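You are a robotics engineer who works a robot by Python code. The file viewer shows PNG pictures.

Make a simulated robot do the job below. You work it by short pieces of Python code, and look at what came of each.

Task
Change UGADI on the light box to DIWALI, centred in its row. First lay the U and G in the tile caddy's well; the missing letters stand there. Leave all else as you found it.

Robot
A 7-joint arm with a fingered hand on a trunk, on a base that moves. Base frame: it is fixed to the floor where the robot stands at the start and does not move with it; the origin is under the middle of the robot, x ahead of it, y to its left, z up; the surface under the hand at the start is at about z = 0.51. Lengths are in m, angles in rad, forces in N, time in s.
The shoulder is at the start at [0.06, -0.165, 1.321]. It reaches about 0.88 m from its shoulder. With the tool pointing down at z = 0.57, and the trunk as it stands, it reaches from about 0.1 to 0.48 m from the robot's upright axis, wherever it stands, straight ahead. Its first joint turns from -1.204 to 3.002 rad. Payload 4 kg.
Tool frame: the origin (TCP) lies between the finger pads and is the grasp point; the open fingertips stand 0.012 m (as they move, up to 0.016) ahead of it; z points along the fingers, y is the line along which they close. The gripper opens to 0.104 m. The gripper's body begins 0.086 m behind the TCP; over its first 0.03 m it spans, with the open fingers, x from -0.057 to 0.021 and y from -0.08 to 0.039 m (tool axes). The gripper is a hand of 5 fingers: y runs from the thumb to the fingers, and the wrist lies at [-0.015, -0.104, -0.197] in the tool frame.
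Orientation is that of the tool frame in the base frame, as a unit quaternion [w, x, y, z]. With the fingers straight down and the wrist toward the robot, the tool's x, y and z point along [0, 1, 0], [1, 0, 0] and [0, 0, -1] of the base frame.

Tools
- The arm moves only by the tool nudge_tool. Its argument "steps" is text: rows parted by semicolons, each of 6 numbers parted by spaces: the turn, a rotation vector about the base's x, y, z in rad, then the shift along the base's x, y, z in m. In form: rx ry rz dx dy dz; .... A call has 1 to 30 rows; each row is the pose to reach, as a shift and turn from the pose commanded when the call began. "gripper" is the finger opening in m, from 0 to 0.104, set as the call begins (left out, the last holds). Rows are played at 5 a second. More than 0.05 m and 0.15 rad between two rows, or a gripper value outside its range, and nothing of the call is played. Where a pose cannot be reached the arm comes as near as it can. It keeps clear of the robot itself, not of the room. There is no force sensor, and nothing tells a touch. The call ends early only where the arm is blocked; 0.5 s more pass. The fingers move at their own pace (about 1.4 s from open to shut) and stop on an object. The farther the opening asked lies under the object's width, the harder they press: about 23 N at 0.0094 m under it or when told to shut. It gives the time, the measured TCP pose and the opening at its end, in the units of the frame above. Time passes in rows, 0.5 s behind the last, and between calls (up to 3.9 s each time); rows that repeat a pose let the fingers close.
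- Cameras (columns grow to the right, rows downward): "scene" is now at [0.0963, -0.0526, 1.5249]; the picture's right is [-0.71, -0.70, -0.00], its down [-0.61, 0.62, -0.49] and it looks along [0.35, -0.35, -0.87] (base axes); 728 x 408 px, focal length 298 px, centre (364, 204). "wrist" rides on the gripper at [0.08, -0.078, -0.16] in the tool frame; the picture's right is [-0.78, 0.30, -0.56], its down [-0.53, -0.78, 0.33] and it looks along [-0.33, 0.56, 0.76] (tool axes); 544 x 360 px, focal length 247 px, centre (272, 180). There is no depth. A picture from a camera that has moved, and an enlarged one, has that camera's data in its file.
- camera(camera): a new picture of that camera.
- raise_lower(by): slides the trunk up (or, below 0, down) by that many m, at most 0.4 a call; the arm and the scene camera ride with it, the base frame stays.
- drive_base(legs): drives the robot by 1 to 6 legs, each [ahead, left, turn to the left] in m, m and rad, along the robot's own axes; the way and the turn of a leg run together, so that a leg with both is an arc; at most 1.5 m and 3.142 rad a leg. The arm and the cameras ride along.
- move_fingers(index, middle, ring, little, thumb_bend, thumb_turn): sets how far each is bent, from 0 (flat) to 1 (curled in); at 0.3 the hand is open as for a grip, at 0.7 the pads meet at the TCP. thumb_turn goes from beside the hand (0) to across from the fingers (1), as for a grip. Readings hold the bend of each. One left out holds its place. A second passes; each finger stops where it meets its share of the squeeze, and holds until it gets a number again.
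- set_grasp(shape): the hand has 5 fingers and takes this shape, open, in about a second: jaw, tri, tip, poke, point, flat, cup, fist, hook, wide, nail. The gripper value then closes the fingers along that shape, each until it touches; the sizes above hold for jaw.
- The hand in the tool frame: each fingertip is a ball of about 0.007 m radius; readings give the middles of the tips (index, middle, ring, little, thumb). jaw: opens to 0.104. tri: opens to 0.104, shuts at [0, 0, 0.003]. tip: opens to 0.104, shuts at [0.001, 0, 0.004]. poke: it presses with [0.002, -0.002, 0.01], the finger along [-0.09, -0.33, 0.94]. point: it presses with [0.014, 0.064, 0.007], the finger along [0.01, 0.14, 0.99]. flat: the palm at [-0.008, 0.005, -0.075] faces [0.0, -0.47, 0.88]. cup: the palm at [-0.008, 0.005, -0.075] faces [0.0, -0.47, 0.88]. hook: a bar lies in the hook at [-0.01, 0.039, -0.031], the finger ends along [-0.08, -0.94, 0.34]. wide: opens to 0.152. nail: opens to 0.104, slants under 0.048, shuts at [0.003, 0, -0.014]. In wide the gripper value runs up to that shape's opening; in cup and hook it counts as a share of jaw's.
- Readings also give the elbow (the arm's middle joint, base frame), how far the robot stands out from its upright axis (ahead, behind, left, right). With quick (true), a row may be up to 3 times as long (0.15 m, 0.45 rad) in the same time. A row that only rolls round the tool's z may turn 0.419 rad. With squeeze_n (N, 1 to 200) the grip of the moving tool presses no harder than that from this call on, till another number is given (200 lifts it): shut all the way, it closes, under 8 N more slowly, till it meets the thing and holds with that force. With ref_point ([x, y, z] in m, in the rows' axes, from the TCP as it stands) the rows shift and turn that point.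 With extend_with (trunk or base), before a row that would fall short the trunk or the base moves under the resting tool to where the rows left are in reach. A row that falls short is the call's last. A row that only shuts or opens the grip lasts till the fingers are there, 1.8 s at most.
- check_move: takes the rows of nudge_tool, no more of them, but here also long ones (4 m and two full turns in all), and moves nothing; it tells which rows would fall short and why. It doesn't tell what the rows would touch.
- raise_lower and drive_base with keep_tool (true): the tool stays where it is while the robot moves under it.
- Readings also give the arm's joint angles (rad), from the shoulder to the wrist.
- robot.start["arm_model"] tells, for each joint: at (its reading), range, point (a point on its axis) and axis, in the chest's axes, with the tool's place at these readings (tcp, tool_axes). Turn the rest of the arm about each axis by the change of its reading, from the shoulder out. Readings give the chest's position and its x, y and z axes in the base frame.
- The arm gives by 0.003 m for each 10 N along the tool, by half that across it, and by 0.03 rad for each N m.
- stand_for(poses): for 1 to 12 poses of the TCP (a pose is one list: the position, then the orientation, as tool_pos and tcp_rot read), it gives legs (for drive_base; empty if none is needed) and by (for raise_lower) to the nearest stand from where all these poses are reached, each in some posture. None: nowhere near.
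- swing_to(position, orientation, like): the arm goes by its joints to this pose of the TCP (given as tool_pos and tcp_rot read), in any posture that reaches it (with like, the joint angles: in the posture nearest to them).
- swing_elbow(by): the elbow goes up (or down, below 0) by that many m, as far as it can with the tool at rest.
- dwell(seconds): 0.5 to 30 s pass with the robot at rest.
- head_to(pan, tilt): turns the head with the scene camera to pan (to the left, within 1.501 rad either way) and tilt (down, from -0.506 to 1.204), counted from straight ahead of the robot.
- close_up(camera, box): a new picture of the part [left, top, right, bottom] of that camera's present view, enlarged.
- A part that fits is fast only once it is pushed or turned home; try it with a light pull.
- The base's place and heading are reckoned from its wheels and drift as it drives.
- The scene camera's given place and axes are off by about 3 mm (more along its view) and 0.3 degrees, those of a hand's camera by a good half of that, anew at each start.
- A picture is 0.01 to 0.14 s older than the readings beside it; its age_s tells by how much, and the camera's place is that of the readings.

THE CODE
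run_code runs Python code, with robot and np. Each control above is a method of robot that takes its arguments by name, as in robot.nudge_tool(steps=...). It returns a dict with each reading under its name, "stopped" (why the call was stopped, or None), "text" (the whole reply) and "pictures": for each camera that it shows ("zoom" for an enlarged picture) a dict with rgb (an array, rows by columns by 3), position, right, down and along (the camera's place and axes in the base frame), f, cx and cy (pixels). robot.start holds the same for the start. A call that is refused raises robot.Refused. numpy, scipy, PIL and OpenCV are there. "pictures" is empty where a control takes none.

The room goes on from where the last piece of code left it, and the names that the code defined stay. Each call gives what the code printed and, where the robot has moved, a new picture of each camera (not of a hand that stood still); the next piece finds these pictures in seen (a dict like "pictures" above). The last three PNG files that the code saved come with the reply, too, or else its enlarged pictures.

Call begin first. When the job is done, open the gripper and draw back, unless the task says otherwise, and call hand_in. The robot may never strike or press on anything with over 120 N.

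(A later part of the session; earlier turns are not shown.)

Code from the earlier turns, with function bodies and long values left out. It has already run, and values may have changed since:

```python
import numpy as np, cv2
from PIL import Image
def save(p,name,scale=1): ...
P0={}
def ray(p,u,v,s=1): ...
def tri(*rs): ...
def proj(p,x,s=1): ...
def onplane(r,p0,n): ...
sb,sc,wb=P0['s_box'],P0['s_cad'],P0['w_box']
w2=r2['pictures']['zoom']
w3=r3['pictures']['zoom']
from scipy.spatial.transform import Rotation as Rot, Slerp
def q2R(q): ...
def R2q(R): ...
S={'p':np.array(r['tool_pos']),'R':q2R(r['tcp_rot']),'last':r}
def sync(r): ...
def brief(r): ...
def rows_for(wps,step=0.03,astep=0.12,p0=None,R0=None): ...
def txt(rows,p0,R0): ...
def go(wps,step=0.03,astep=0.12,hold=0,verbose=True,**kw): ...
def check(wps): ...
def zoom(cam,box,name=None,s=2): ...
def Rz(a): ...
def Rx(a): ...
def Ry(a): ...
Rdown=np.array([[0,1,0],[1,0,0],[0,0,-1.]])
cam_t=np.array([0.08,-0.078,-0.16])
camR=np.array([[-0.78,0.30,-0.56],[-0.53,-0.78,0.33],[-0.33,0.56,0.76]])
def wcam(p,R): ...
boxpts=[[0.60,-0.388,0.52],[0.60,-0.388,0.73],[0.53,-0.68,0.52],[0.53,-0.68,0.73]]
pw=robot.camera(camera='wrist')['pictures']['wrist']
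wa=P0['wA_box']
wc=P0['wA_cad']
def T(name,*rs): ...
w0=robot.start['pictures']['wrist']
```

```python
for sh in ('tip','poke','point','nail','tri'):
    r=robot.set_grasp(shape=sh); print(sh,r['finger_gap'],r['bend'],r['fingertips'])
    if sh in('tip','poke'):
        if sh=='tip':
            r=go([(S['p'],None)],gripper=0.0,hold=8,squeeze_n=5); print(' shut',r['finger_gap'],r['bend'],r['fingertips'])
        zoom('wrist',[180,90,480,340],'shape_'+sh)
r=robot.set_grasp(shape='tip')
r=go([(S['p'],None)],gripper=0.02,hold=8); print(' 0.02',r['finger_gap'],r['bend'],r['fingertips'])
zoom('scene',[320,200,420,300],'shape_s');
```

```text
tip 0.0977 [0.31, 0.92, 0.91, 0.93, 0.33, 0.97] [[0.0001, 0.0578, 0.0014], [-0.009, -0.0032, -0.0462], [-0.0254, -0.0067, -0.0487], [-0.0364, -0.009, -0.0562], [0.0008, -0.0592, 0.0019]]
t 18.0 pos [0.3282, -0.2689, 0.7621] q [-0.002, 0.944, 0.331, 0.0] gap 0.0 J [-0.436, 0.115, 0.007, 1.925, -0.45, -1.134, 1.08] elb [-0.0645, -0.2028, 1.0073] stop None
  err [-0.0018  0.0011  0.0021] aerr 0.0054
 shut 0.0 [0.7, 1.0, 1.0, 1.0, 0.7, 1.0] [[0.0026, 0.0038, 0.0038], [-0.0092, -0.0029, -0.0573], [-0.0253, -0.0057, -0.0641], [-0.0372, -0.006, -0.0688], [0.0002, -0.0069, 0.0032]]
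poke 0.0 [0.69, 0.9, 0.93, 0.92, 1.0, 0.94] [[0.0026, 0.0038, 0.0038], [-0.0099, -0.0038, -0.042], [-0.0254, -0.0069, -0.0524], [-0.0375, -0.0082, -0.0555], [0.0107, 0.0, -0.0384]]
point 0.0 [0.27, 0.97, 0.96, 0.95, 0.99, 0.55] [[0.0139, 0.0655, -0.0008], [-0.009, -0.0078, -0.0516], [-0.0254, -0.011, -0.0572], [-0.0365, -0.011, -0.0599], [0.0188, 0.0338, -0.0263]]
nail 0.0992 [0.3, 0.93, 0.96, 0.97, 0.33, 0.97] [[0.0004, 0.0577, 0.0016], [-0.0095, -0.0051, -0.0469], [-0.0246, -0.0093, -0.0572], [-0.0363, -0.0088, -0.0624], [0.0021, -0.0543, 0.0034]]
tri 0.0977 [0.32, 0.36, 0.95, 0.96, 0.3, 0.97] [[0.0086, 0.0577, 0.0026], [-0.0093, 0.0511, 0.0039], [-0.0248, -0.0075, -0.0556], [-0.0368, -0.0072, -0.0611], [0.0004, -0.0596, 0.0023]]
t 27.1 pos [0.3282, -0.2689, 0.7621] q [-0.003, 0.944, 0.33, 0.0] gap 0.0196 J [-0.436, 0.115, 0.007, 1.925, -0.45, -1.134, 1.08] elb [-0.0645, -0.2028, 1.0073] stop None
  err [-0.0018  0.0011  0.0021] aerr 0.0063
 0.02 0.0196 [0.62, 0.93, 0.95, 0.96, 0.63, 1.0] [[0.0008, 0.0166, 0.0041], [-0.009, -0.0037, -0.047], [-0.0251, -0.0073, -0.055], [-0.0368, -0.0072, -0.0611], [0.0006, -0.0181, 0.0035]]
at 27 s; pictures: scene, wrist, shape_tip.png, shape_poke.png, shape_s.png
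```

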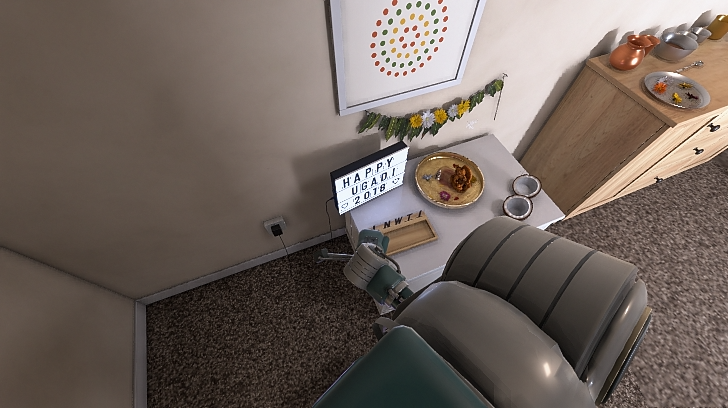

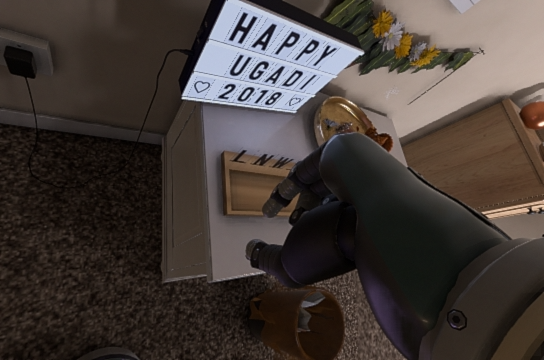

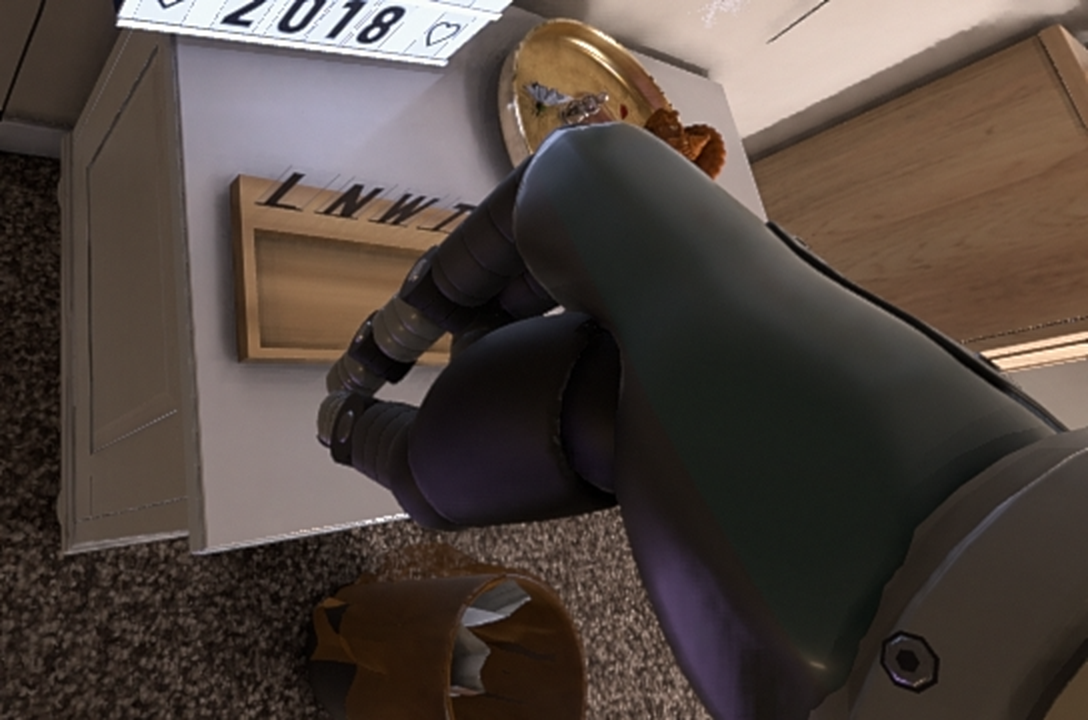

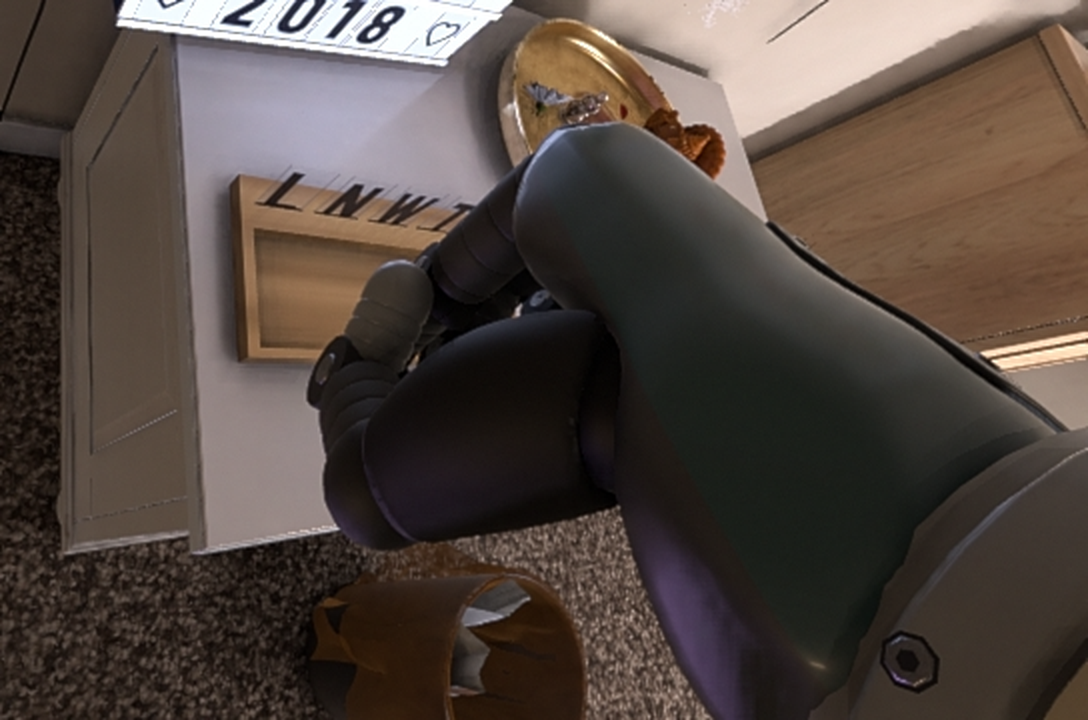

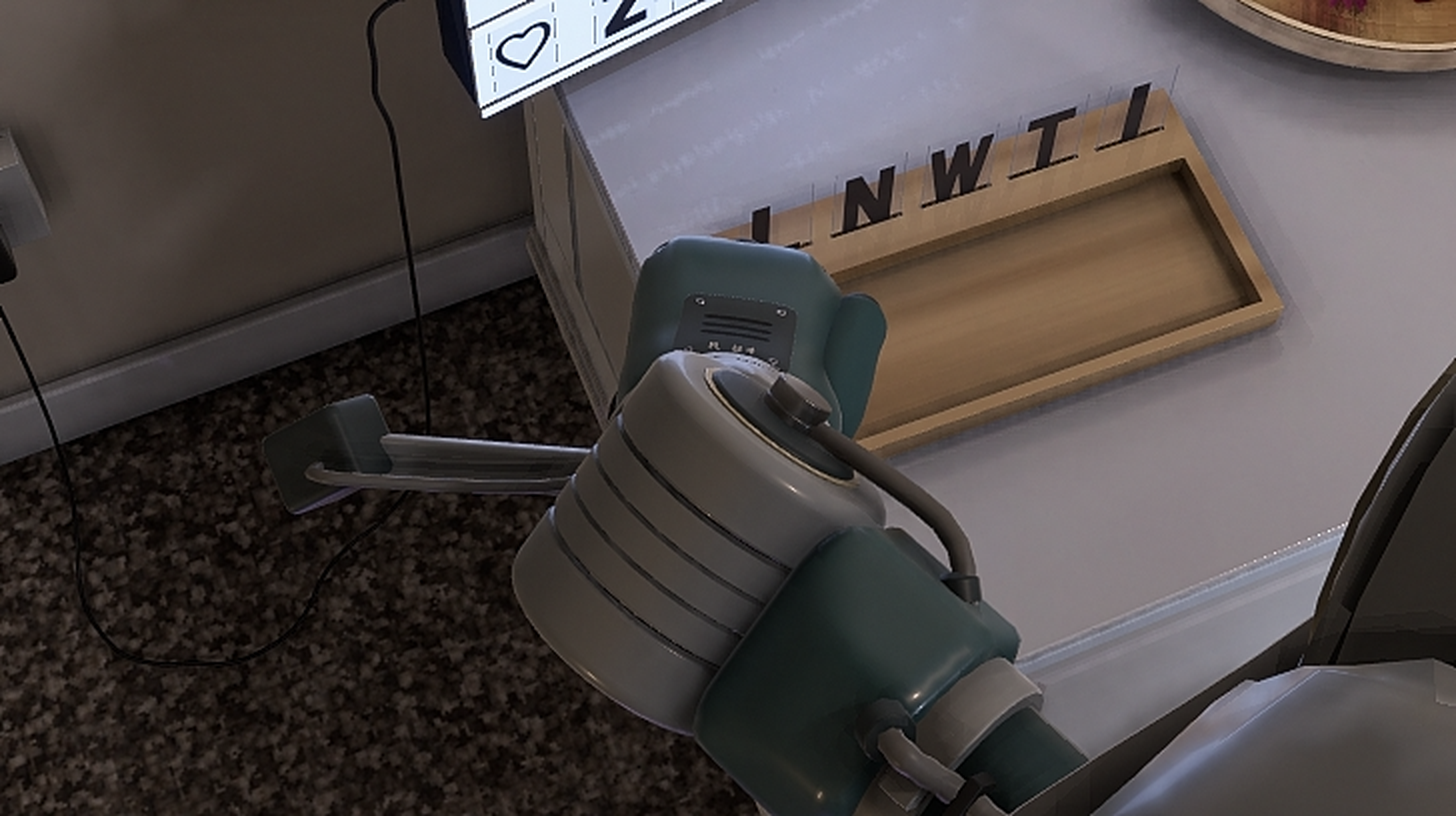

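```python
ps=seen['scene']; pw=seen['wrist']
fl=lambda p,u,v,z=0,s=1: onplane(ray(p,u,v,s),[0,0,z],[0,0,1])
print('wall floor',fl(ps,147,306),fl(ps,330,240),fl(P0['shape_s'],0,462,0,2),fl(P0['shape_s'],535,275,0,2))
print('wall floor w',fl(pw,0,122),fl(pw,162,146))
print('table corners',[fl(ps,*c,0.504) for c in [(493,133),(565,215),(346,222)]],fl(pw,212,281,0.504),fl(pw,202,107,0.504),fl(pw,390,113,0.504))
print('plate',[fl(ps,*c,0.53) for c in [(416,178),(484,180),(445,151),(455,207)]])
print('coconuts',[fl(ps,*c,0.54) for c in [(527,185),(517,206)]])
print('bin base',fl(pw,266,302),fl(pw,268,345),'top',[fl(pw,*c,0.28) for c in [(298,325),(344,325),(318,291)]])
print('sideboard',fl(ps,565,217))
am=robot.start['arm_model']
AX=np.array(am['axis']);PT=np.array(am['point']);AT=np.array(am['at']);RG=np.array(am['range'])
TCP0=np.array(am['tcp']);TR0=np.array(am['tool_axes']).T
def fk(q,chest=np.array([0,0,0.]),CR=np.eye(3)):
    R=np.eye(3);t=np.zeros(3);pts=[];axs=[]
    for i in range(7):
        pts.append(R@PT[i]+t);axs.append(R@AX[i])
        Ri=Rot.from_rotvec(AX[i]/np.linalg.norm(AX[i])*(q[i]-AT[i])).as_matrix()
        t=R@(PT[i]-Ri@PT[i])+t;R=R@Ri
    return CR@(R@TCP0+t)+chest,CR@R@TR0,np.array(pts)@CR.T+chest,np.array(axs)@CR.T
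r=S['last'];print(fk(r['joint angles'],np.array(r['chest position']),np.array(r['chest axes']).T),r['tool_pos'])
print(r['text'])
```

```text
wall floor [1.1186 0.4897 0.    ] [ 0.7749 -0.4125  0.    ] [ 0.8814 -0.1511  0.    ] [ 0.7417 -0.5064  0.    ]
wall floor w [ 0.8831 -0.0957  0.    ] [ 0.7209 -0.4988  0.    ]
table corners [array([ 0.4563, -1.2313,  0.504 ]), array([-0.0025, -1.0492,  0.504 ]), array([ 0.5703, -0.3891,  0.504 ])] [ 0.2686 -0.3008  0.504 ] [ 0.5816 -0.4207  0.504 ] [ 0.4731 -1.2353  0.504 ]
plate [array([ 0.5168, -0.7365,  0.53  ]), array([ 0.3147, -0.9373,  0.53  ]), array([ 0.5297, -0.9467,  0.53  ]), array([ 0.3149, -0.7407,  0.53  ])]
coconuts [array([ 0.1768, -1.0359,  0.54  ]), array([ 0.1495, -0.9154,  0.54  ])]
bin base [-0.0025 -0.6341 -0.    ] [-0.1333 -0.5697  0.    ] top [array([-0.0077, -0.5531,  0.28  ]), array([-0.1164, -0.7122,  0.28  ]), array([ 0.0249, -0.6734,  0.28  ])]
sideboard [-0.0603 -1.5272  0.    ]
(array([ 0.329 , -0.2655,  0.7624]), array([[ 0.7817,  0.6236, -0.0029],
       [ 0.6236, -0.7817,  0.0023],
       [-0.0008, -0.0036, -1.    ]]), array([[ 0.0601, -0.0924,  1.3208],
       [ 0.0601, -0.1624,  1.321 ],
       [ 0.0173, -0.1742,  1.2291],
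       [-0.0645, -0.2021,  1.0065],
       [ 0.0358, -0.2009,  0.9781],
       [ 0.2526, -0.1936,  0.9599],
       [ 0.2731, -0.2194,  0.916 ]]), array([[ 0.    , -1.    ,  0.0016],
       [-0.9063,  0.0007,  0.4227],
       [-0.4199, -0.1162, -0.9001],
       [ 0.042 , -0.9932,  0.1086],
       [ 0.9959,  0.033 , -0.0835],
       [ 0.0723, -0.8457,  0.5286],
       [ 0.3731, -0.4686, -0.8008]])) [0.3282, -0.2689, 0.7621]
t: 27.1
tool_pos: [0.3282, -0.2689, 0.7621]
tcp_rot: [-0.003, 0.944, 0.33, 0.0]
finger_gap: 0.0196
shape: tip
bend: [0.62, 0.93, 0.95, 0.96, 0.63, 1.0]
fingertips: [[0.0008, 0.0166, 0.0041], [-0.009, -0.0037, -0.047], [-0.0251, -0.0073, -0.055], [-0.0368, -0.0072, -0.0611], [0.0006, -0.0181, 0.0035]]
joint angles: [-0.436, 0.115, 0.007, 1.925, -0.45, -1.134, 1.08]
elbow: [-0.0645, -0.2028, 1.0073]
joints allow a turn about the tool's z of: [0.873, -1.571]
trunk travel left (down, up): [-0.816, 0.094]
robot x, y, heading: [0.0019, -0.0, -0.003]
stands out: [0.371, 0.24, 0.24, 0.326]
chest position: [-0.0001, -0.0023, 1.3208]
chest axes: [[1.0, 0.0, -0.0002], [0.0, 1.0, 0.0021], [0.0002, -0.0021, 1.0]]
head pan, tilt: [-0.75, 0.998]
at 27 s; pictures: none, as the robot has not moved
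```

```python
from scipy.optimize import least_squares
Z=np.array([0,0,1.])
O=np.array([0.6040,-0.3851,0.]);U=np.array([-0.2245,-0.9745,0]);U/=np.linalg.norm(U);N=np.cross(U,Z)
print(N)
def B(u,n,z): return O+u*U+n*N+z*Z
def mkR(z,y):
    z=np.array(z,float);z/=np.linalg.norm(z);y=np.array(y,float);y-=z*(y@z);y/=np.linalg.norm(y)
    return np.column_stack([np.cross(y,z),y,z])
def Rpin(tilt,u=None,n=None):
    # tilt from straight down; + = fingers point to the right
    u=U if u is None else u; n=N if n is None else n
    a=np.radians(tilt); return mkR(u*np.sin(a)-Z*np.cos(a),-n)
CU=np.array([-0.391,-0.920,0]);CU/=np.linalg.norm(CU);CN=np.cross(CU,Z);CO=np.array([0.4741,-0.4134,0])
def C(u,n,z): return CO+u*CU+n*CN+z*Z
poses={'left60':(B(-0.012,0,0.63),Rpin(60)),'left90':(B(-0.012,0,0.62),Rpin(90)),
 'right45':(B(0.345,0,0.64),Rpin(-45)),'right60':(B(0.345,0,0.64),Rpin(-60)),'right30':(B(0.345,0,0.64),Rpin(-30)),
 'cadI':(C(0.22,0.018,0.57),Rpin(-45,CU,CN)),'cadL':(C(0.045,0.018,0.57),Rpin(-45,CU,CN)),'cadW+':(C(0.10,0.018,0.57),Rpin(50,CU,CN))}
for k,(p,R) in poses.items():
    r=robot.stand_for(poses=[list(p)+R2q(R)]); print(k,r['text'].split('\n')[0:3])
r=robot.stand_for(poses=[list(p)+R2q(R) for p,R in poses.values()]); print(r['text'])
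```

```text
[-0.9745  0.2245  0.    ]
left60 ['legs: []', 'by: -0.4']
left90 ['legs: []', 'by: -0.5']
right45 ['legs: [[0.0, -0.225, 0.0]]', 'by: -0.5']
right60 ['legs: [[0.0, -0.225, 0.0]]', 'by: -0.6']
right30 ['legs: [[0.0, -0.225, 0.0]]', 'by: -0.5']
cadI ['legs: [[0.075, -0.075, 0.0]]', 'by: -0.4']
cadL ['legs: []', 'by: -0.4']
cadW+ ['legs: []', 'by: -0.3']
legs: [[0.0, -0.225, 0.0], [0.0, 0.0, 0.262]]
by: -0.5
at 27 s; pictures: scene, wrist
```

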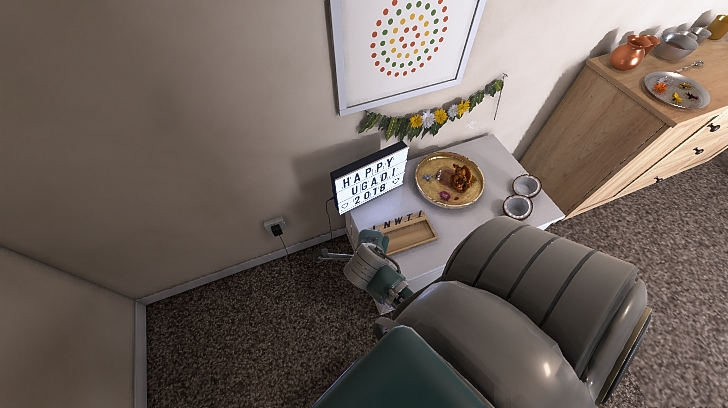

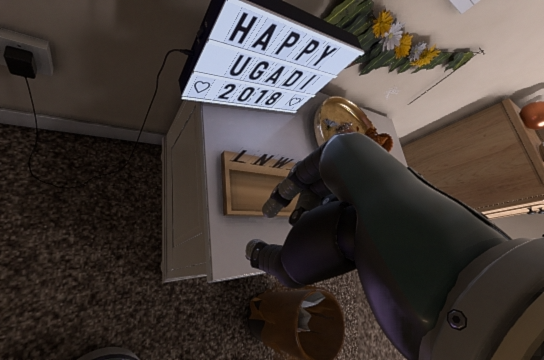

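```python
def fkfast(q):
    R=np.eye(3);t=np.zeros(3);pts=[]
    for i in range(7):
        pts.append(R@PT[i]+t)
        k=AX[i]/np.linalg.norm(AX[i]);a=q[i]-AT[i]
        K=np.array([[0,-k[2],k[1]],[k[2],0,-k[0]],[-k[1],k[0],0]])
        Ri=np.eye(3)+np.sin(a)*K+(1-np.cos(a))*K@K
        t=R@(PT[i]-Ri@PT[i])+t;R=R@Ri
    return R@TCP0+t,R@TR0,np.array(pts)
def ik(p,R,base,q0,w=0.002):
    ch=np.array([base[0],base[1],base[3]]);CR=Rz(base[2])
    pl=CR.T@(p-ch);Rl=CR.T@R
    def f(q):
        a,b,_=fkfast(q)
        return np.r_[a-pl,0.3*Rot.from_matrix(b@Rl.T).as_rotvec(),w*(q-q0)]
    s=least_squares(f,np.clip(q0,RG[:,0]+0.06,RG[:,1]-0.06),bounds=(RG[:,0]+0.05,RG[:,1]-0.05))
    return s.x,np.linalg.norm(s.fun[:6]),fkfast(s.x)[2]@CR.T+ch
q0=np.array(S['last']['joint angles'])
for base in [(0,0,0,0.95),(0,-0.2,0.0,0.9),(0.0,-0.22,0.26,0.9),(0.03,-0.15,0.0,0.85)]:
    print(base)
    for k,(p,R) in poses.items():
        q,e,pts=ik(p,R,base,q0); print('  ',k,q.round(2),round(e,4),'elb',pts[3].round(2),'wr',pts[5].round(2))
```

```text
(0, 0, 0, 0.95)
   left60 [ 0.51  0.32 -0.31  1.43 -0.67 -1.47  0.  ] 0.0 elb [ 0.24 -0.26  0.68] wr [ 0.54 -0.19  0.74]
   left90 [ 0.51  0.24 -0.43  1.11 -1.17 -1.41  0.05] 0.0 elb [ 0.24 -0.23  0.67] wr [ 0.55 -0.16  0.64]
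   right45 [ 0.98  1.02  0.8   0.12  0.69 -1.36 -0.75] 0.0963 elb [ 0.2  -0.46  0.87] wr [ 0.34 -0.74  0.8 ]
   right60 [ 0.89  1.02  0.93  0.12  0.8  -1.44 -0.64] 0.1227 elb [ 0.19 -0.46  0.86] wr [ 0.32 -0.74  0.77]
   right30 [ 1.06  1.01  0.73  0.12  0.54 -1.26 -0.84] 0.0674 elb [ 0.22 -0.45  0.88] wr [ 0.36 -0.73  0.82]
   cadI [ 0.21  0.73  1.14  0.82  1.06 -1.6  -0.56] 0.0001 elb [ 0.12 -0.4   0.72] wr [ 0.22 -0.71  0.7 ]
   cadL [ 0.    0.41  0.85  1.49  1.16 -1.39 -0.12] 0.0001 elb [ 0.07 -0.31  0.64] wr [ 0.29 -0.54  0.7 ]
   cadW+ [-0.07  0.69 -0.03  1.84 -0.32 -1.47  0.27] 0.0 elb [ 0.06 -0.38  0.69] wr [ 0.38 -0.33  0.71]
(0, -0.2, 0.0, 0.9)
   left60 [ 0.62 -0.07 -0.44  1.38 -0.97 -1.72 -0.03] 0.0 elb [ 0.27 -0.33  0.64] wr [ 0.54 -0.19  0.74]
   left90 [ 0.62 -0.11 -0.54  1.04 -1.35 -1.67 -0.06] 0.0 elb [ 0.27 -0.31  0.64] wr [ 0.55 -0.16  0.64]
   right45 [ 0.59  0.68  0.76  0.98  0.98 -1.67 -0.26] 0.0001 elb [ 0.21 -0.59  0.7 ] wr [ 0.39 -0.84  0.77]
   right60 [ 0.69  0.7   0.9   0.73  0.98 -1.73 -0.3 ] 0.0001 elb [ 0.23 -0.59  0.72] wr [ 0.38 -0.87  0.73]
   right30 [ 0.5   0.7   0.62  1.19  0.93 -1.6  -0.22] 0.0001 elb [ 0.19 -0.59  0.69] wr [ 0.4  -0.81  0.8 ]
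   cadI [-0.22  0.35  0.94  1.85  1.26 -1.45  0.05] 0.0001 elb [ 0.   -0.49  0.59] wr [ 0.22 -0.71  0.7 ]
   cadL [-0.32  0.42  0.4   2.13  0.96 -1.04  0.55] 0.0001 elb [-0.02 -0.51  0.6 ] wr [ 0.29 -0.54  0.7 ]
   cadW+ [ 0.09  0.26 -0.29  2.07 -0.79 -1.86  0.06] 0.0 elb [ 0.11 -0.44  0.57] wr [ 0.38 -0.33  0.71]
(0.0, -0.22, 0.26, 0.9)
   left60 [ 0.54  0.15 -0.32  1.55 -0.91 -1.84 -0.04] 0.0 elb [ 0.29 -0.36  0.62] wr [ 0.54 -0.19  0.74]
   left90 [ 0.52  0.09 -0.4   1.24 -1.32 -1.76 -0.13] 0.0 elb [ 0.28 -0.34  0.61] wr [ 0.55 -0.16  0.63]
   right45 [ 0.21  0.78  1.14  1.12  1.08 -1.71 -0.21] 0.0001 elb [ 0.22 -0.59  0.68] wr [ 0.39 -0.84  0.77]
   right60 [ 0.31  0.8   1.24  0.9   1.12 -1.78 -0.23] 0.0001 elb [ 0.24 -0.59  0.69] wr [ 0.38 -0.87  0.73]
   right30 [ 0.1   0.78  1.04  1.31  1.02 -1.62 -0.18] 0.0001 elb [ 0.2  -0.59  0.67] wr [ 0.4  -0.81  0.8 ]
   cadI [-0.42  0.24  1.25  1.9   1.35 -1.43  0.02] 0.0001 elb [ 0.   -0.49  0.6 ] wr [ 0.22 -0.71  0.7 ]
   cadL [-0.61  0.36  0.68  2.22  1.03 -0.91  0.59] 0.0001 elb [-0.03 -0.53  0.64] wr [ 0.29 -0.54  0.7 ]
   cadW+ [-0.08  0.37 -0.08  2.19 -0.73 -1.96  0.15] 0.0 elb [ 0.12 -0.48  0.58] wr [ 0.38 -0.33  0.71]
(0.03, -0.15, 0.0, 0.85)
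   left60 [ 0.6   0.06 -0.42  1.64 -0.9  -1.81 -0.2 ] 0.0 elb [ 0.3  -0.32  0.58] wr [ 0.54 -0.19  0.74]
   left90 [ 0.51 -0.01 -0.46  1.41 -1.37 -1.63 -0.29] 0.0 elb [ 0.27 -0.3   0.56] wr [ 0.55 -0.16  0.63]
   right45 [ 0.71  0.82  0.78  0.85  0.93 -1.77 -0.31] 0.0001 elb [ 0.24 -0.57  0.69] wr [ 0.39 -0.84  0.77]
   right60 [ 0.83  0.86  0.91  0.55  0.89 -1.81 -0.35] 0.0002 elb [ 0.25 -0.58  0.72] wr [ 0.38 -0.87  0.73]
   right30 [ 0.59  0.82  0.67  1.08  0.92 -1.71 -0.28] 0.0001 elb [ 0.23 -0.57  0.68] wr [ 0.4  -0.81  0.8 ]
   cadI [-0.16  0.44  1.11  1.8   1.31 -1.65  0.05] 0.0 elb [ 0.05 -0.47  0.55] wr [ 0.22 -0.71  0.7 ]
   cadL [-0.29  0.39  0.67  2.18  1.12 -1.29  0.46] 0.0 elb [ 0.02 -0.45  0.55] wr [ 0.29 -0.54  0.7 ]
   cadW+ [ 0.07  0.43 -0.19  2.25 -0.62 -1.96 -0.01] 0.0 elb [ 0.13 -0.45  0.54] wr [ 0.38 -0.33  0.71]
at 27 s; pictures: none, as the robot has not moved
```

```python
r=go([([0.43,-0.20,0.76],Rz(-0.6)@Rdown)])
r=robot.raise_lower(by=-0.30,keep_tool=True); brief(r); print(r['chest position']); sync(r)
robot.head_to(pan=-0.75,tilt=0.72)
def lookR(campos,target,pix,yhint):
    # tool rotation so that target appears at pixel pix; yhint sets the roll
    d=np.array(target)-campos;d/=np.linalg.norm(d)
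    v=camR[2]+camR[0]*(pix[0]-272)/246.8+camR[1]*(pix[1]-180)/246.8;v/=np.linalg.norm(v)
    R=Rot.align_vectors([d,yhint],[v,[0,1,0]],weights=[1000,1])[0].as_matrix()
    return campos-R@cam_t,R
def curbase():
    r=S['last'];return (r['chest position'][0],r['chest position'][1],r['robot x, y, heading'][2],r['chest position'][2])
def plan(p,R):
    q,e,pts=ik(np.array(p),R,curbase(),np.array(S['last']['joint angles'])); print('ik',q.round(2),round(e,4),'elb',pts[3].round(3),'wr',pts[5].round(3))
def toB(p): d=np.array(p)-O; return np.array([d@U,d@N,d[2]])
for yh in (U,U*0.7-N*0.7):
    p,R=lookR(B(-0.2,0.02,0.70),B(0,-0.01,0.62),(200,100),yh); print(toB(p),R); plan(p,R)
```

```text
t 28.6 pos [0.4301, -0.1991, 0.7616] q [0.0, 0.884, 0.467, -0.003] gap 0.0196 J [-0.154, 0.234, -0.264, 1.749, -0.358, -1.159, 1.019] elb [0.0311, -0.2392, 0.987] stop None
  err [0.0001 0.0009 0.0016] aerr 0.0061
t 33.8 pos [0.4298, -0.1993, 0.7612] q [-0.001, 0.885, 0.465, -0.001] gap 0.0196 J [0.222, -0.058, -0.031, 2.386, -0.461, -2.014, 0.302] elb [0.153, -0.1437, 0.6932] stop None
[0.0012, -0.0023, 1.0222]
[-0.0642  0.0706  0.5693] [[ 0.9272 -0.3493  0.1352]
 [-0.2508 -0.8471 -0.4686]
 [ 0.2782  0.4005 -0.873 ]]
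ik [ 0.46 -0.01 -0.14  1.08 -1.02 -1.76  2.03] 0.0001 elb [ 0.228 -0.159  0.726] wr [ 0.545 -0.122  0.695]
[-0.0121  0.0726  0.6988] [[ 0.4141  0.611  -0.6747]
 [ 0.2471 -0.7888 -0.5627]
 [-0.8761  0.0663 -0.4776]]
ik [ 0.67  0.17 -0.29  1.11 -0.93 -1.96  0.35] 0.0 elb [ 0.283 -0.217  0.771] wr [ 0.599 -0.167  0.799]
at 35 s; pictures: scene, wrist
```

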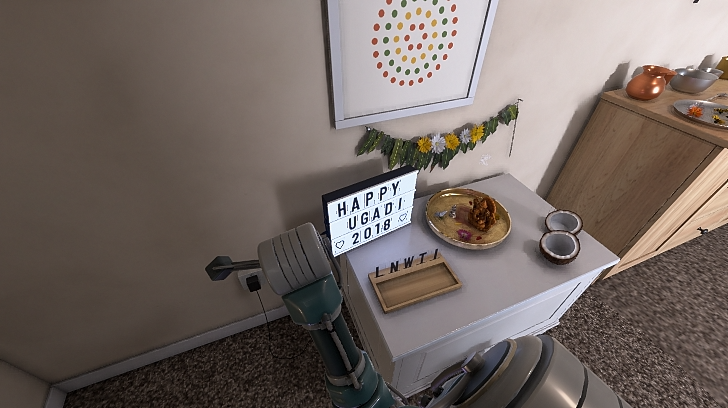

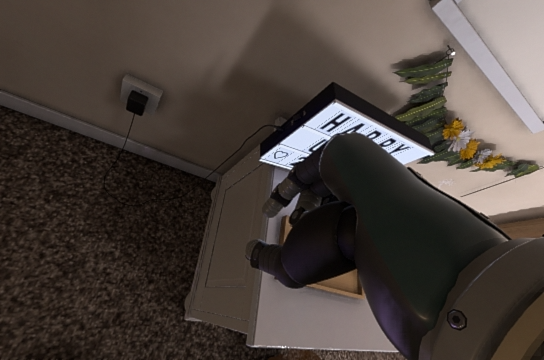

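```python
zoom('scene',[315,160,430,265],'sB_box'); zoom('scene',[360,240,470,320],'sB_cad')
p,R=lookR(B(-0.2,0.025,0.69),B(0,-0.01,0.62),(200,110),U)
check([(p,R)])
r=go([(B(-0.13,0.12,0.66),R),(p,R)])
robot.dwell(seconds=0.5)
P0['wB']=robot.camera(camera='wrist')['pictures']['wrist']
zoom('wrist',[120,10,300,200],'wB_side');
```

```text
every row is in reach
fingertips at the last pose, as now bent (base frame): [[0.551, -0.331, 0.567], [0.54, -0.284, 0.596], [0.526, -0.274, 0.594], [0.514, -0.266, 0.595], [0.565, -0.302, 0.553]]
t 39.5 pos [0.5575, -0.3156, 0.5611] q [0.259, 0.936, -0.171, 0.166] gap 0.0196 J [0.463, 0.052, -0.26, 1.026, -0.977, -1.772, 2.225] elb [0.2295, -0.1783, 0.723] stop None
  err [-0.0002  0.0003 -0.001 ] aerr 0.0036
at 40 s; pictures: scene, wrist, sB_box.png, sB_cad.png, wB_side.png
```

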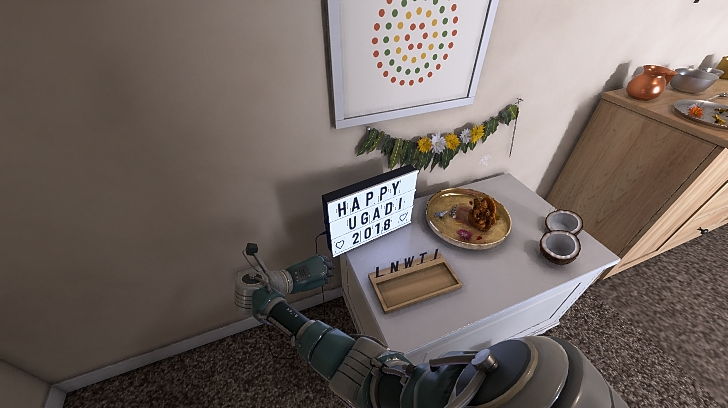

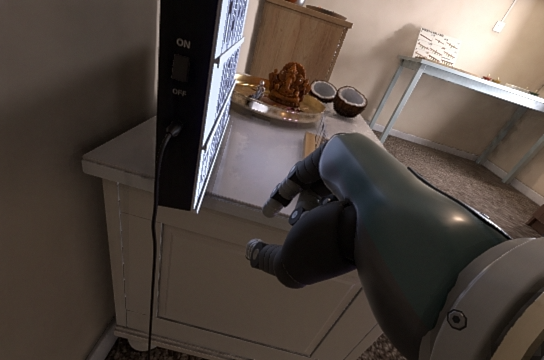

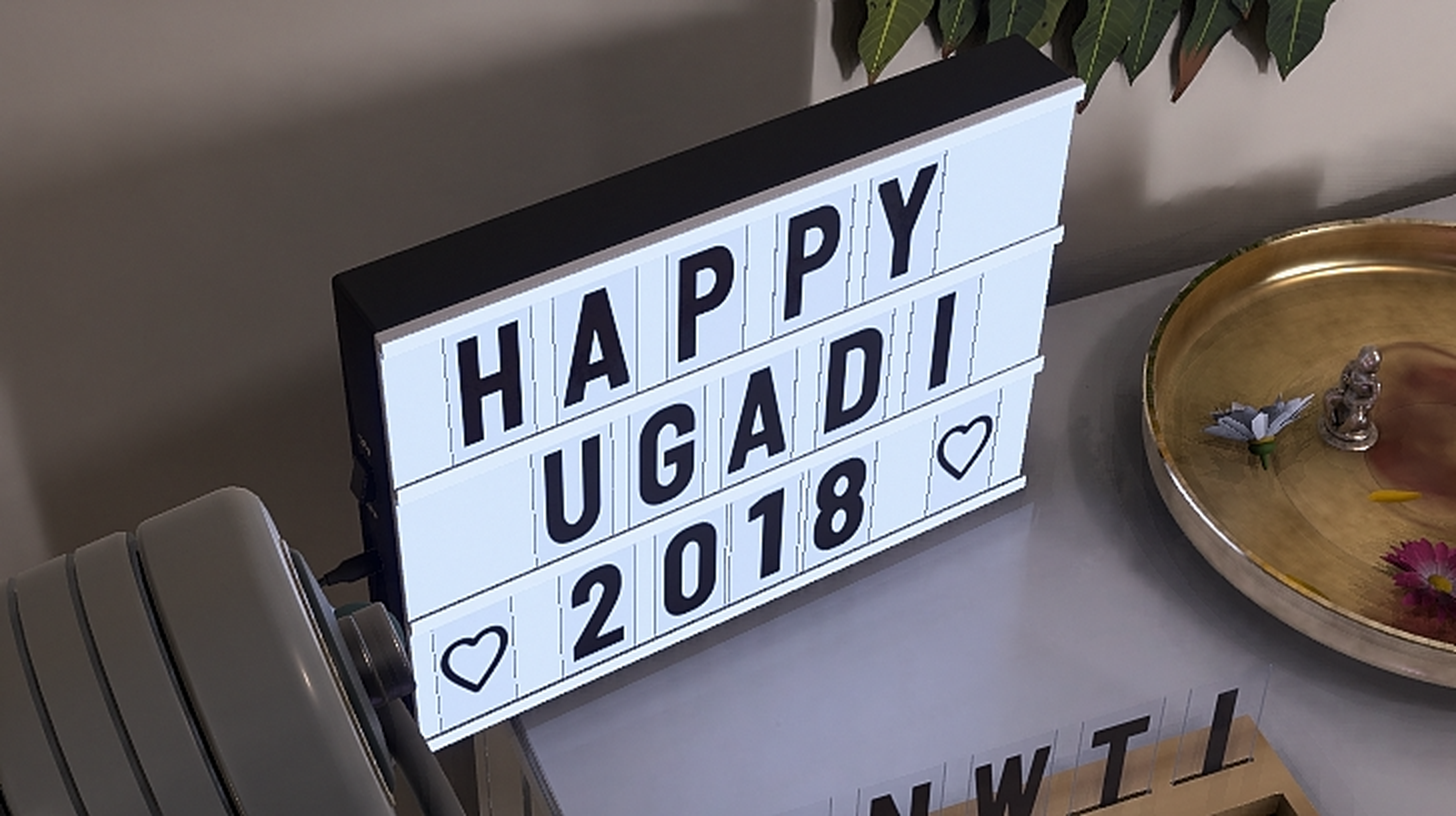

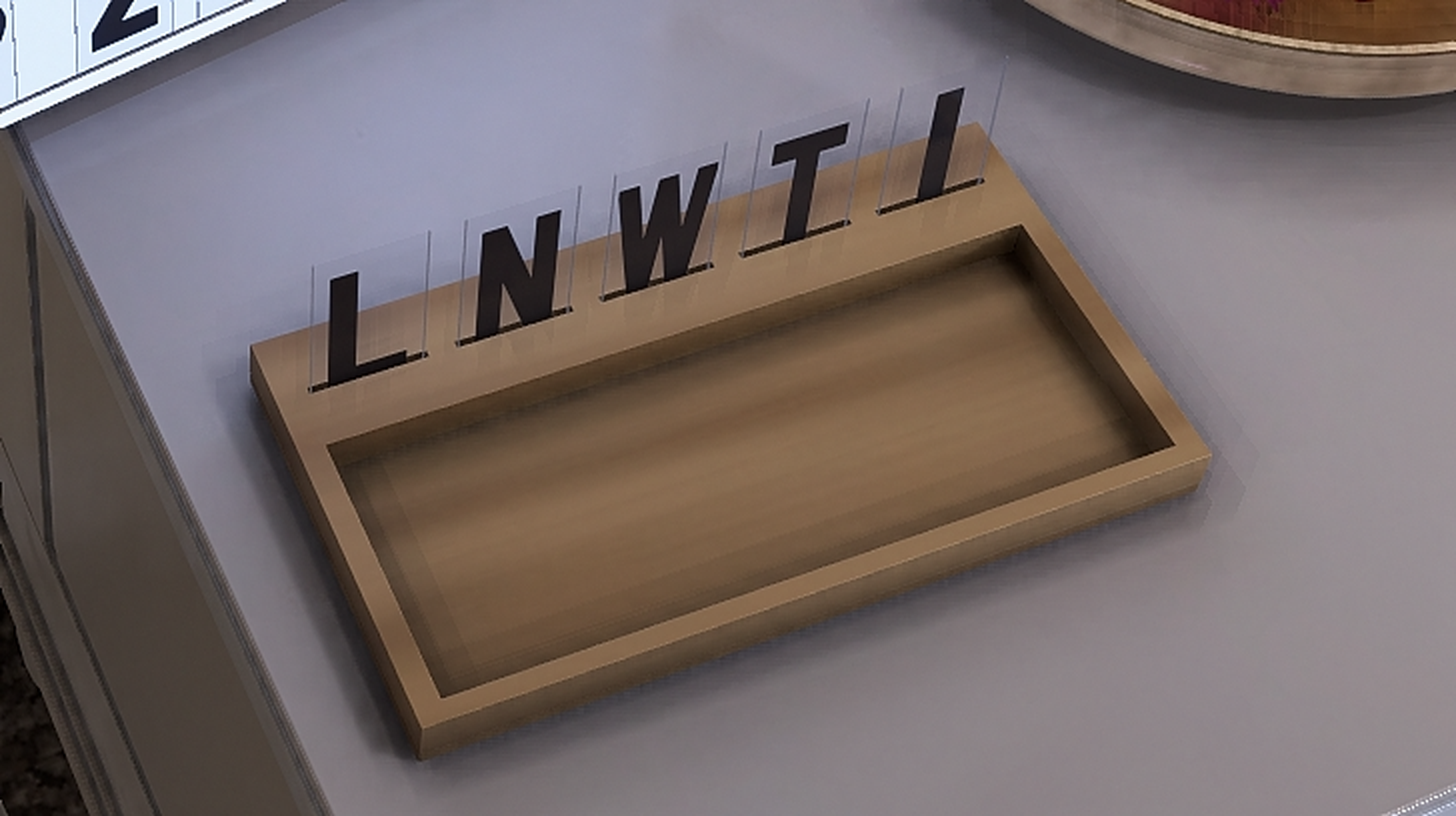

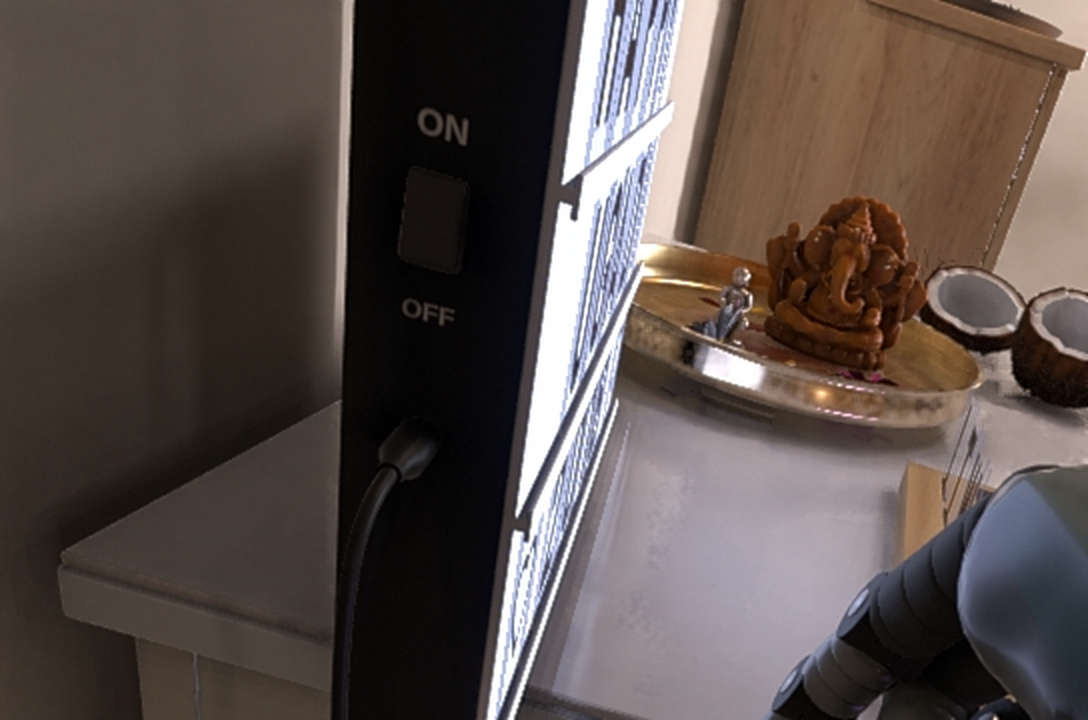

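```python
a=zoom('wrist',[170,30,260,90],'wB_r2')
b=zoom('wrist',[160,118,250,178],'wB_r1')
c=zoom('wrist',[150,170,240,230],'wB_r0')
def crop(p,box,name,s=6):
    im=Image.fromarray(np.asarray(p['rgb']).astype(np.uint8)).crop(box); im=im.resize((im.width*s,im.height*s),Image.BICUBIC); im.save(name+'.png')
crop(a,(210,130,330,250),'c_r2',8);crop(b,(220,120,340,240),'c_r1',8)
save(c,'c_r0.png',2)
```

```text
at 40 s; pictures: c_r2.png, c_r1.png, c_r0.png
```

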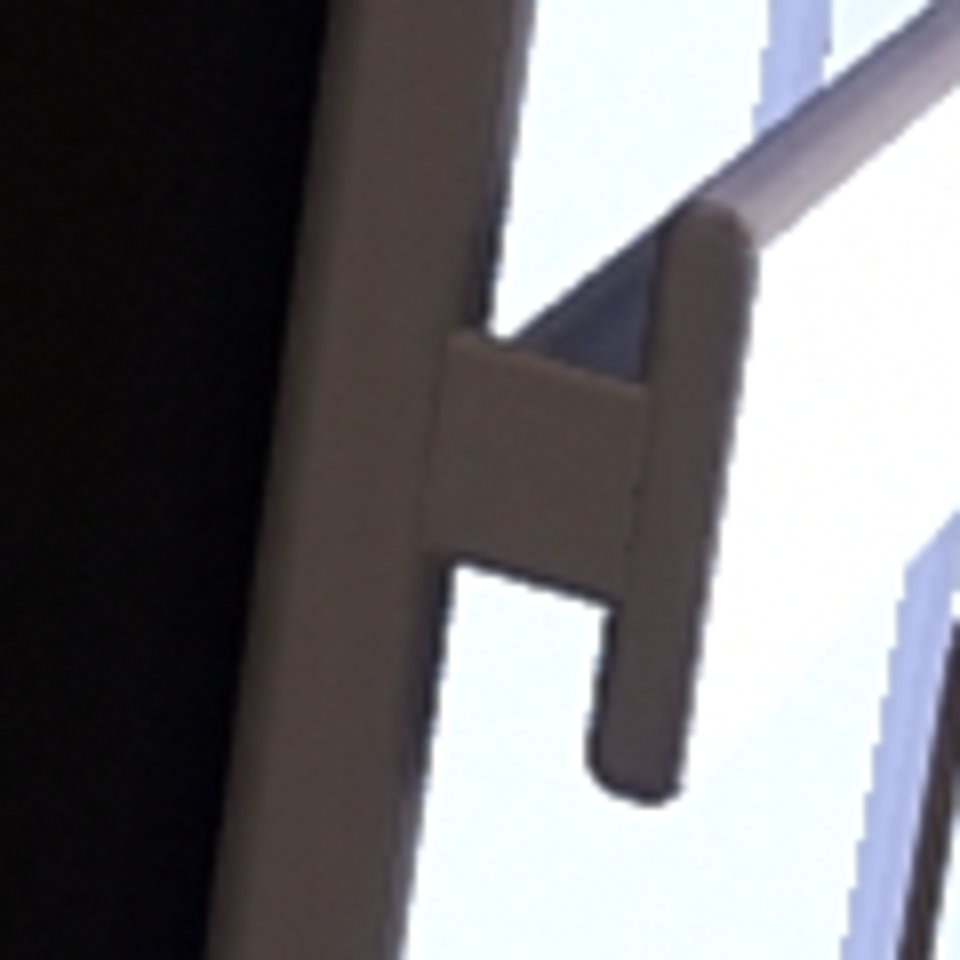

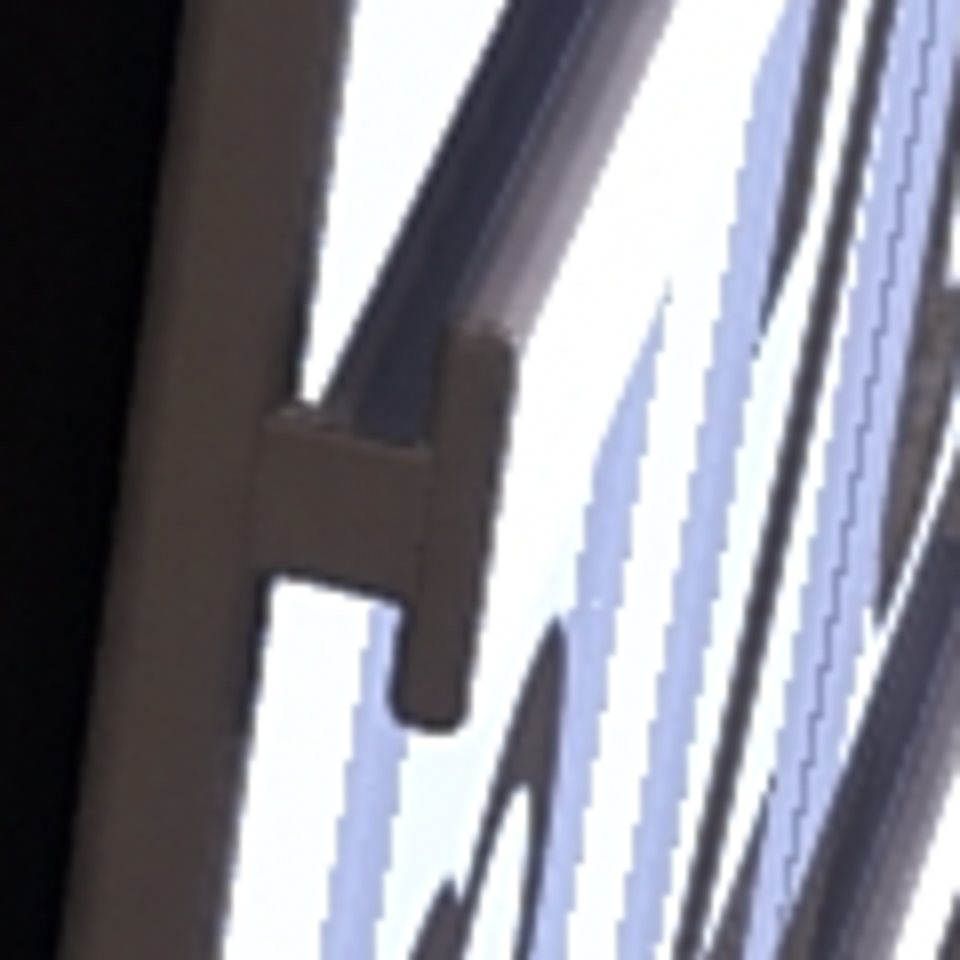

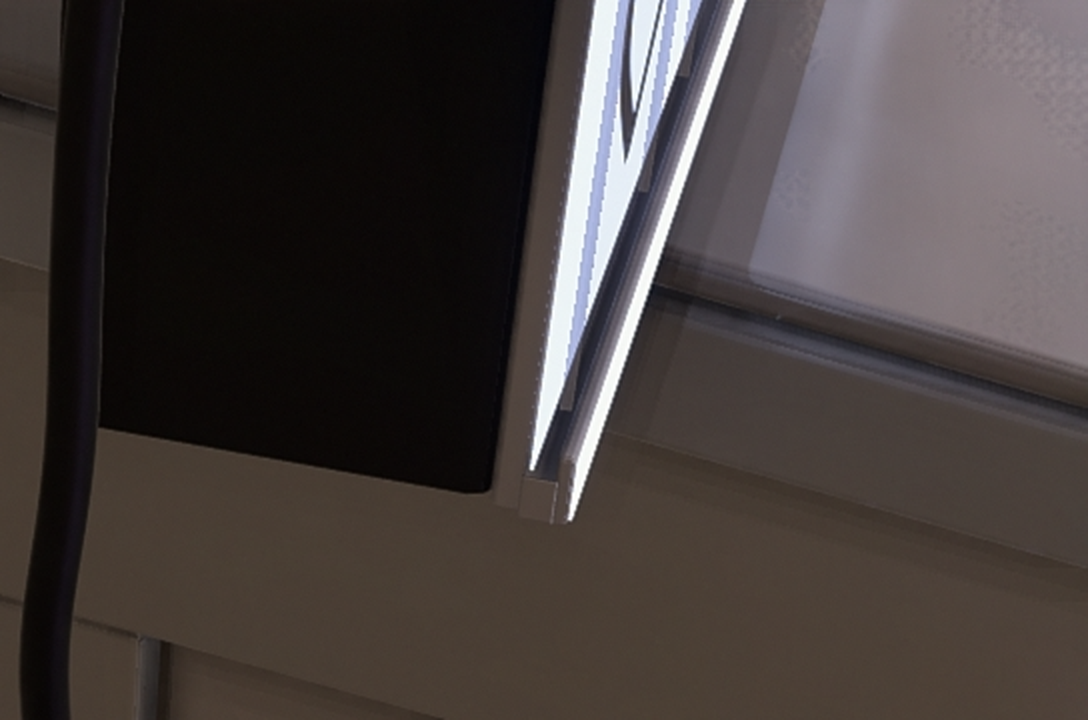

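```python
def side(p,u,v,s=1,off=(0,0),u0=0): return toB(onplane(ray(p,u/s+off[0],v/s+off[1]),B(u0,0,0),U))*1000
for nm,pt in dict(webTL=(452,338),webTR=(648,388),webBL=(428,552),webBR=(622,608),lipTop=(705,200),lipBot=(638,803),lipFront=(722,500),diffBack=(275,430)).items(): print('r2',nm,side(a,*pt,8,(210,130)))
for nm,pt in dict(webTL=(268,418),webTR=(432,455),webBL=(248,570),webBR=(413,605),lipTop=(480,320),lipBot=(428,733),lipFront=(495,530)).items(): print('r1',nm,side(b,*pt,8,(220,120)))
for nm,pt in dict(webTL=(526,476),webTR=(556,482),webBL=(520,516),lipTop=(568,457)).items(): print('r0',nm,side(c,*pt,2))
d=P0['wB_side']
for nm,pt in dict(swTL=(408,166),swTR=(470,178),swBL=(398,260),swBR=(460,274),plug=(418,438),back=(345,300)).items(): print(nm,side(d,*pt,2))
print(a['position'],toB(a['position']))
```

```text
r2 webTL [ -0.      -2.3125 657.9118]
r2 webTR [  0.       0.6417 658.0152]
r2 webBL [ -0.      -2.227  654.8723]
r2 webBR [ -0.       0.737  654.8774]
r2 lipTop [  0.       1.0642 660.7912]
r2 lipBot [  0.       1.4013 652.2074]
r2 lipFront [ -0.       1.9663 656.7763]
r2 diffBack [  0.      -4.7041 655.9425]
r1 webTL [  0.      -2.2254 585.6394]
r1 webTR [ -0.       0.7439 585.6603]
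r1 webBL [  0.      -2.2037 582.4837]
r1 webBR [ -0.       0.8004 582.5429]
r1 lipTop [ -0.       1.2329 588.57  ]
r1 lipBot [  0.       1.405  579.9927]
r1 lipFront [ -0.       2.0501 584.4454]
r0 webTL [  0.      -1.8534 512.5486]
r0 webTR [  0.       0.6859 512.5101]
r0 webBL [  0.      -1.8842 507.9531]
r0 lipTop [  0.       1.3661 515.5167]
swTL [ -0.     -30.2681 653.4937]
swTR [ -0.     -18.8468 654.5246]
swBL [  0.     -31.0741 635.9377]
swBR [  0.     -19.0481 636.4918]
plug [  0.     -24.6798 599.5678]
back [ -0.     -40.8732 625.3538]
[ 0.6228 -0.1844  0.6891] [-0.1998  0.0267  0.6891]
at 40 s; pictures: none, as the robot has not moved
```

```python
def Rslide(pitch=30,yaw=0):
    a=np.radians(pitch);y=np.radians(yaw)
    h=-N*np.cos(y)+U*np.sin(y)
    return mkR(h*np.cos(a)-Z*np.sin(a),U*np.cos(y)+N*np.sin(y))
for pitch,yaw in ((30,0),(30,-15),(40,0),(25,-20)):
    for u in (0.0,0.25):
        R=Rslide(pitch,yaw); p=B(u,0.007,0.62)-R@np.array([0,0.045,0.003]); print(pitch,yaw,u,end=' '); plan(p,R)
R=Rslide(35,0)
r=go([(B(-0.12,0.12,0.66),None),(B(-0.05,0.12,0.68),R)])
for kw in (dict(index=0.45,thumb_bend=0.0,thumb_turn=1.0),dict(index=0.45,thumb_bend=0.0,thumb_turn=0.5),dict(index=0.45,thumb_bend=0.3,thumb_turn=0.0)):
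    r=robot.move_fingers(**kw); print(kw,r['bend'],r['fingertips'])
    save(robot.camera(camera='wrist')['pictures']['wrist'],'f%d.png'%int(kw['thumb_turn']*10),1.5)
```

```text
30 0 0.0 ik [ 0.17  0.26 -0.19  1.53 -0.8  -1.19  2.53] 0.0 elb [ 0.138 -0.246  0.7  ] wr [ 0.454 -0.197  0.707]
30 0 0.25 ik [ 0.04  0.57  0.17  1.36 -0.45 -0.76  2.41] 0.0 elb [ 0.093 -0.349  0.739] wr [ 0.398 -0.441  0.707]
30 -15 0.0 ik [ 0.04  0.4  -0.17  1.65 -0.61 -0.96  2.42] 0.0 elb [ 0.095 -0.292  0.708] wr [ 0.411 -0.24   0.707]
30 -15 0.25 ik [-0.11  0.78  0.09  1.37 -0.24 -0.49  2.42] 0.0 elb [ 0.054 -0.403  0.781] wr [ 0.355 -0.484  0.707]
40 0 0.0 ik [ 0.23  0.23 -0.14  1.55 -0.68 -1.3   2.29] 0.0 elb [ 0.155 -0.239  0.703] wr [ 0.472 -0.201  0.737]
40 0 0.25 ik [ 0.1   0.58  0.19  1.38 -0.28 -0.91  2.12] 0.0 elb [ 0.109 -0.351  0.742] wr [ 0.416 -0.445  0.737]
25 -20 0.0 ik [-0.01  0.45 -0.17  1.65 -0.65 -0.81  2.54] 0.0 elb [ 0.077 -0.309  0.714] wr [ 0.393 -0.258  0.691]
25 -20 0.25 ik [-0.15  0.8   0.1   1.31 -0.39 -0.3   2.62] 0.0 elb [ 0.045 -0.406  0.785] wr [ 0.336 -0.502  0.691]
t 42.9 pos [0.4993, -0.3092, 0.6808] q [0.052, 0.881, -0.1, 0.459] gap 0.0196 J [-0.059, 0.267, -0.182, 2.039, -0.754, -1.475, 2.293] elb [0.0594, -0.2511, 0.689] stop None
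  err [0.001  0.0002 0.0008] aerr 0.0008
{'index': 0.45, 'thumb_bend': 0.0, 'thumb_turn': 1.0} [0.55, 0.93, 0.95, 0.96, 0.36, 0.96] [[0.0031, 0.0262, 0.0047], [-0.009, -0.0037, -0.047], [-0.0251, -0.0073, -0.055], [-0.0368, -0.0072, -0.0611], [0.0049, -0.0462, 0.0034]]
{'index': 0.45, 'thumb_bend': 0.0, 'thumb_turn': 0.5} [0.49, 0.93, 0.95, 0.96, 0.23, 0.9] [[0.0066, 0.0346, 0.005], [-0.009, -0.0037, -0.047], [-0.0251, -0.0073, -0.055], [-0.0368, -0.0072, -0.0611], [0.0141, -0.0712, -0.0023]]
{'index': 0.45, 'thumb_bend': 0.3, 'thumb_turn': 0.0} [0.45, 0.93, 0.95, 0.96, 0.35, 0.85] [[0.0052, 0.0393, 0.0039], [-0.009, -0.0037, -0.047], [-0.0251, -0.0073, -0.055], [-0.0368, -0.0072, -0.0611], [0.0218, -0.0608, 0.0005]]
at 47 s; pictures: scene, wrist, f10.png, f5.png, f0.png
```

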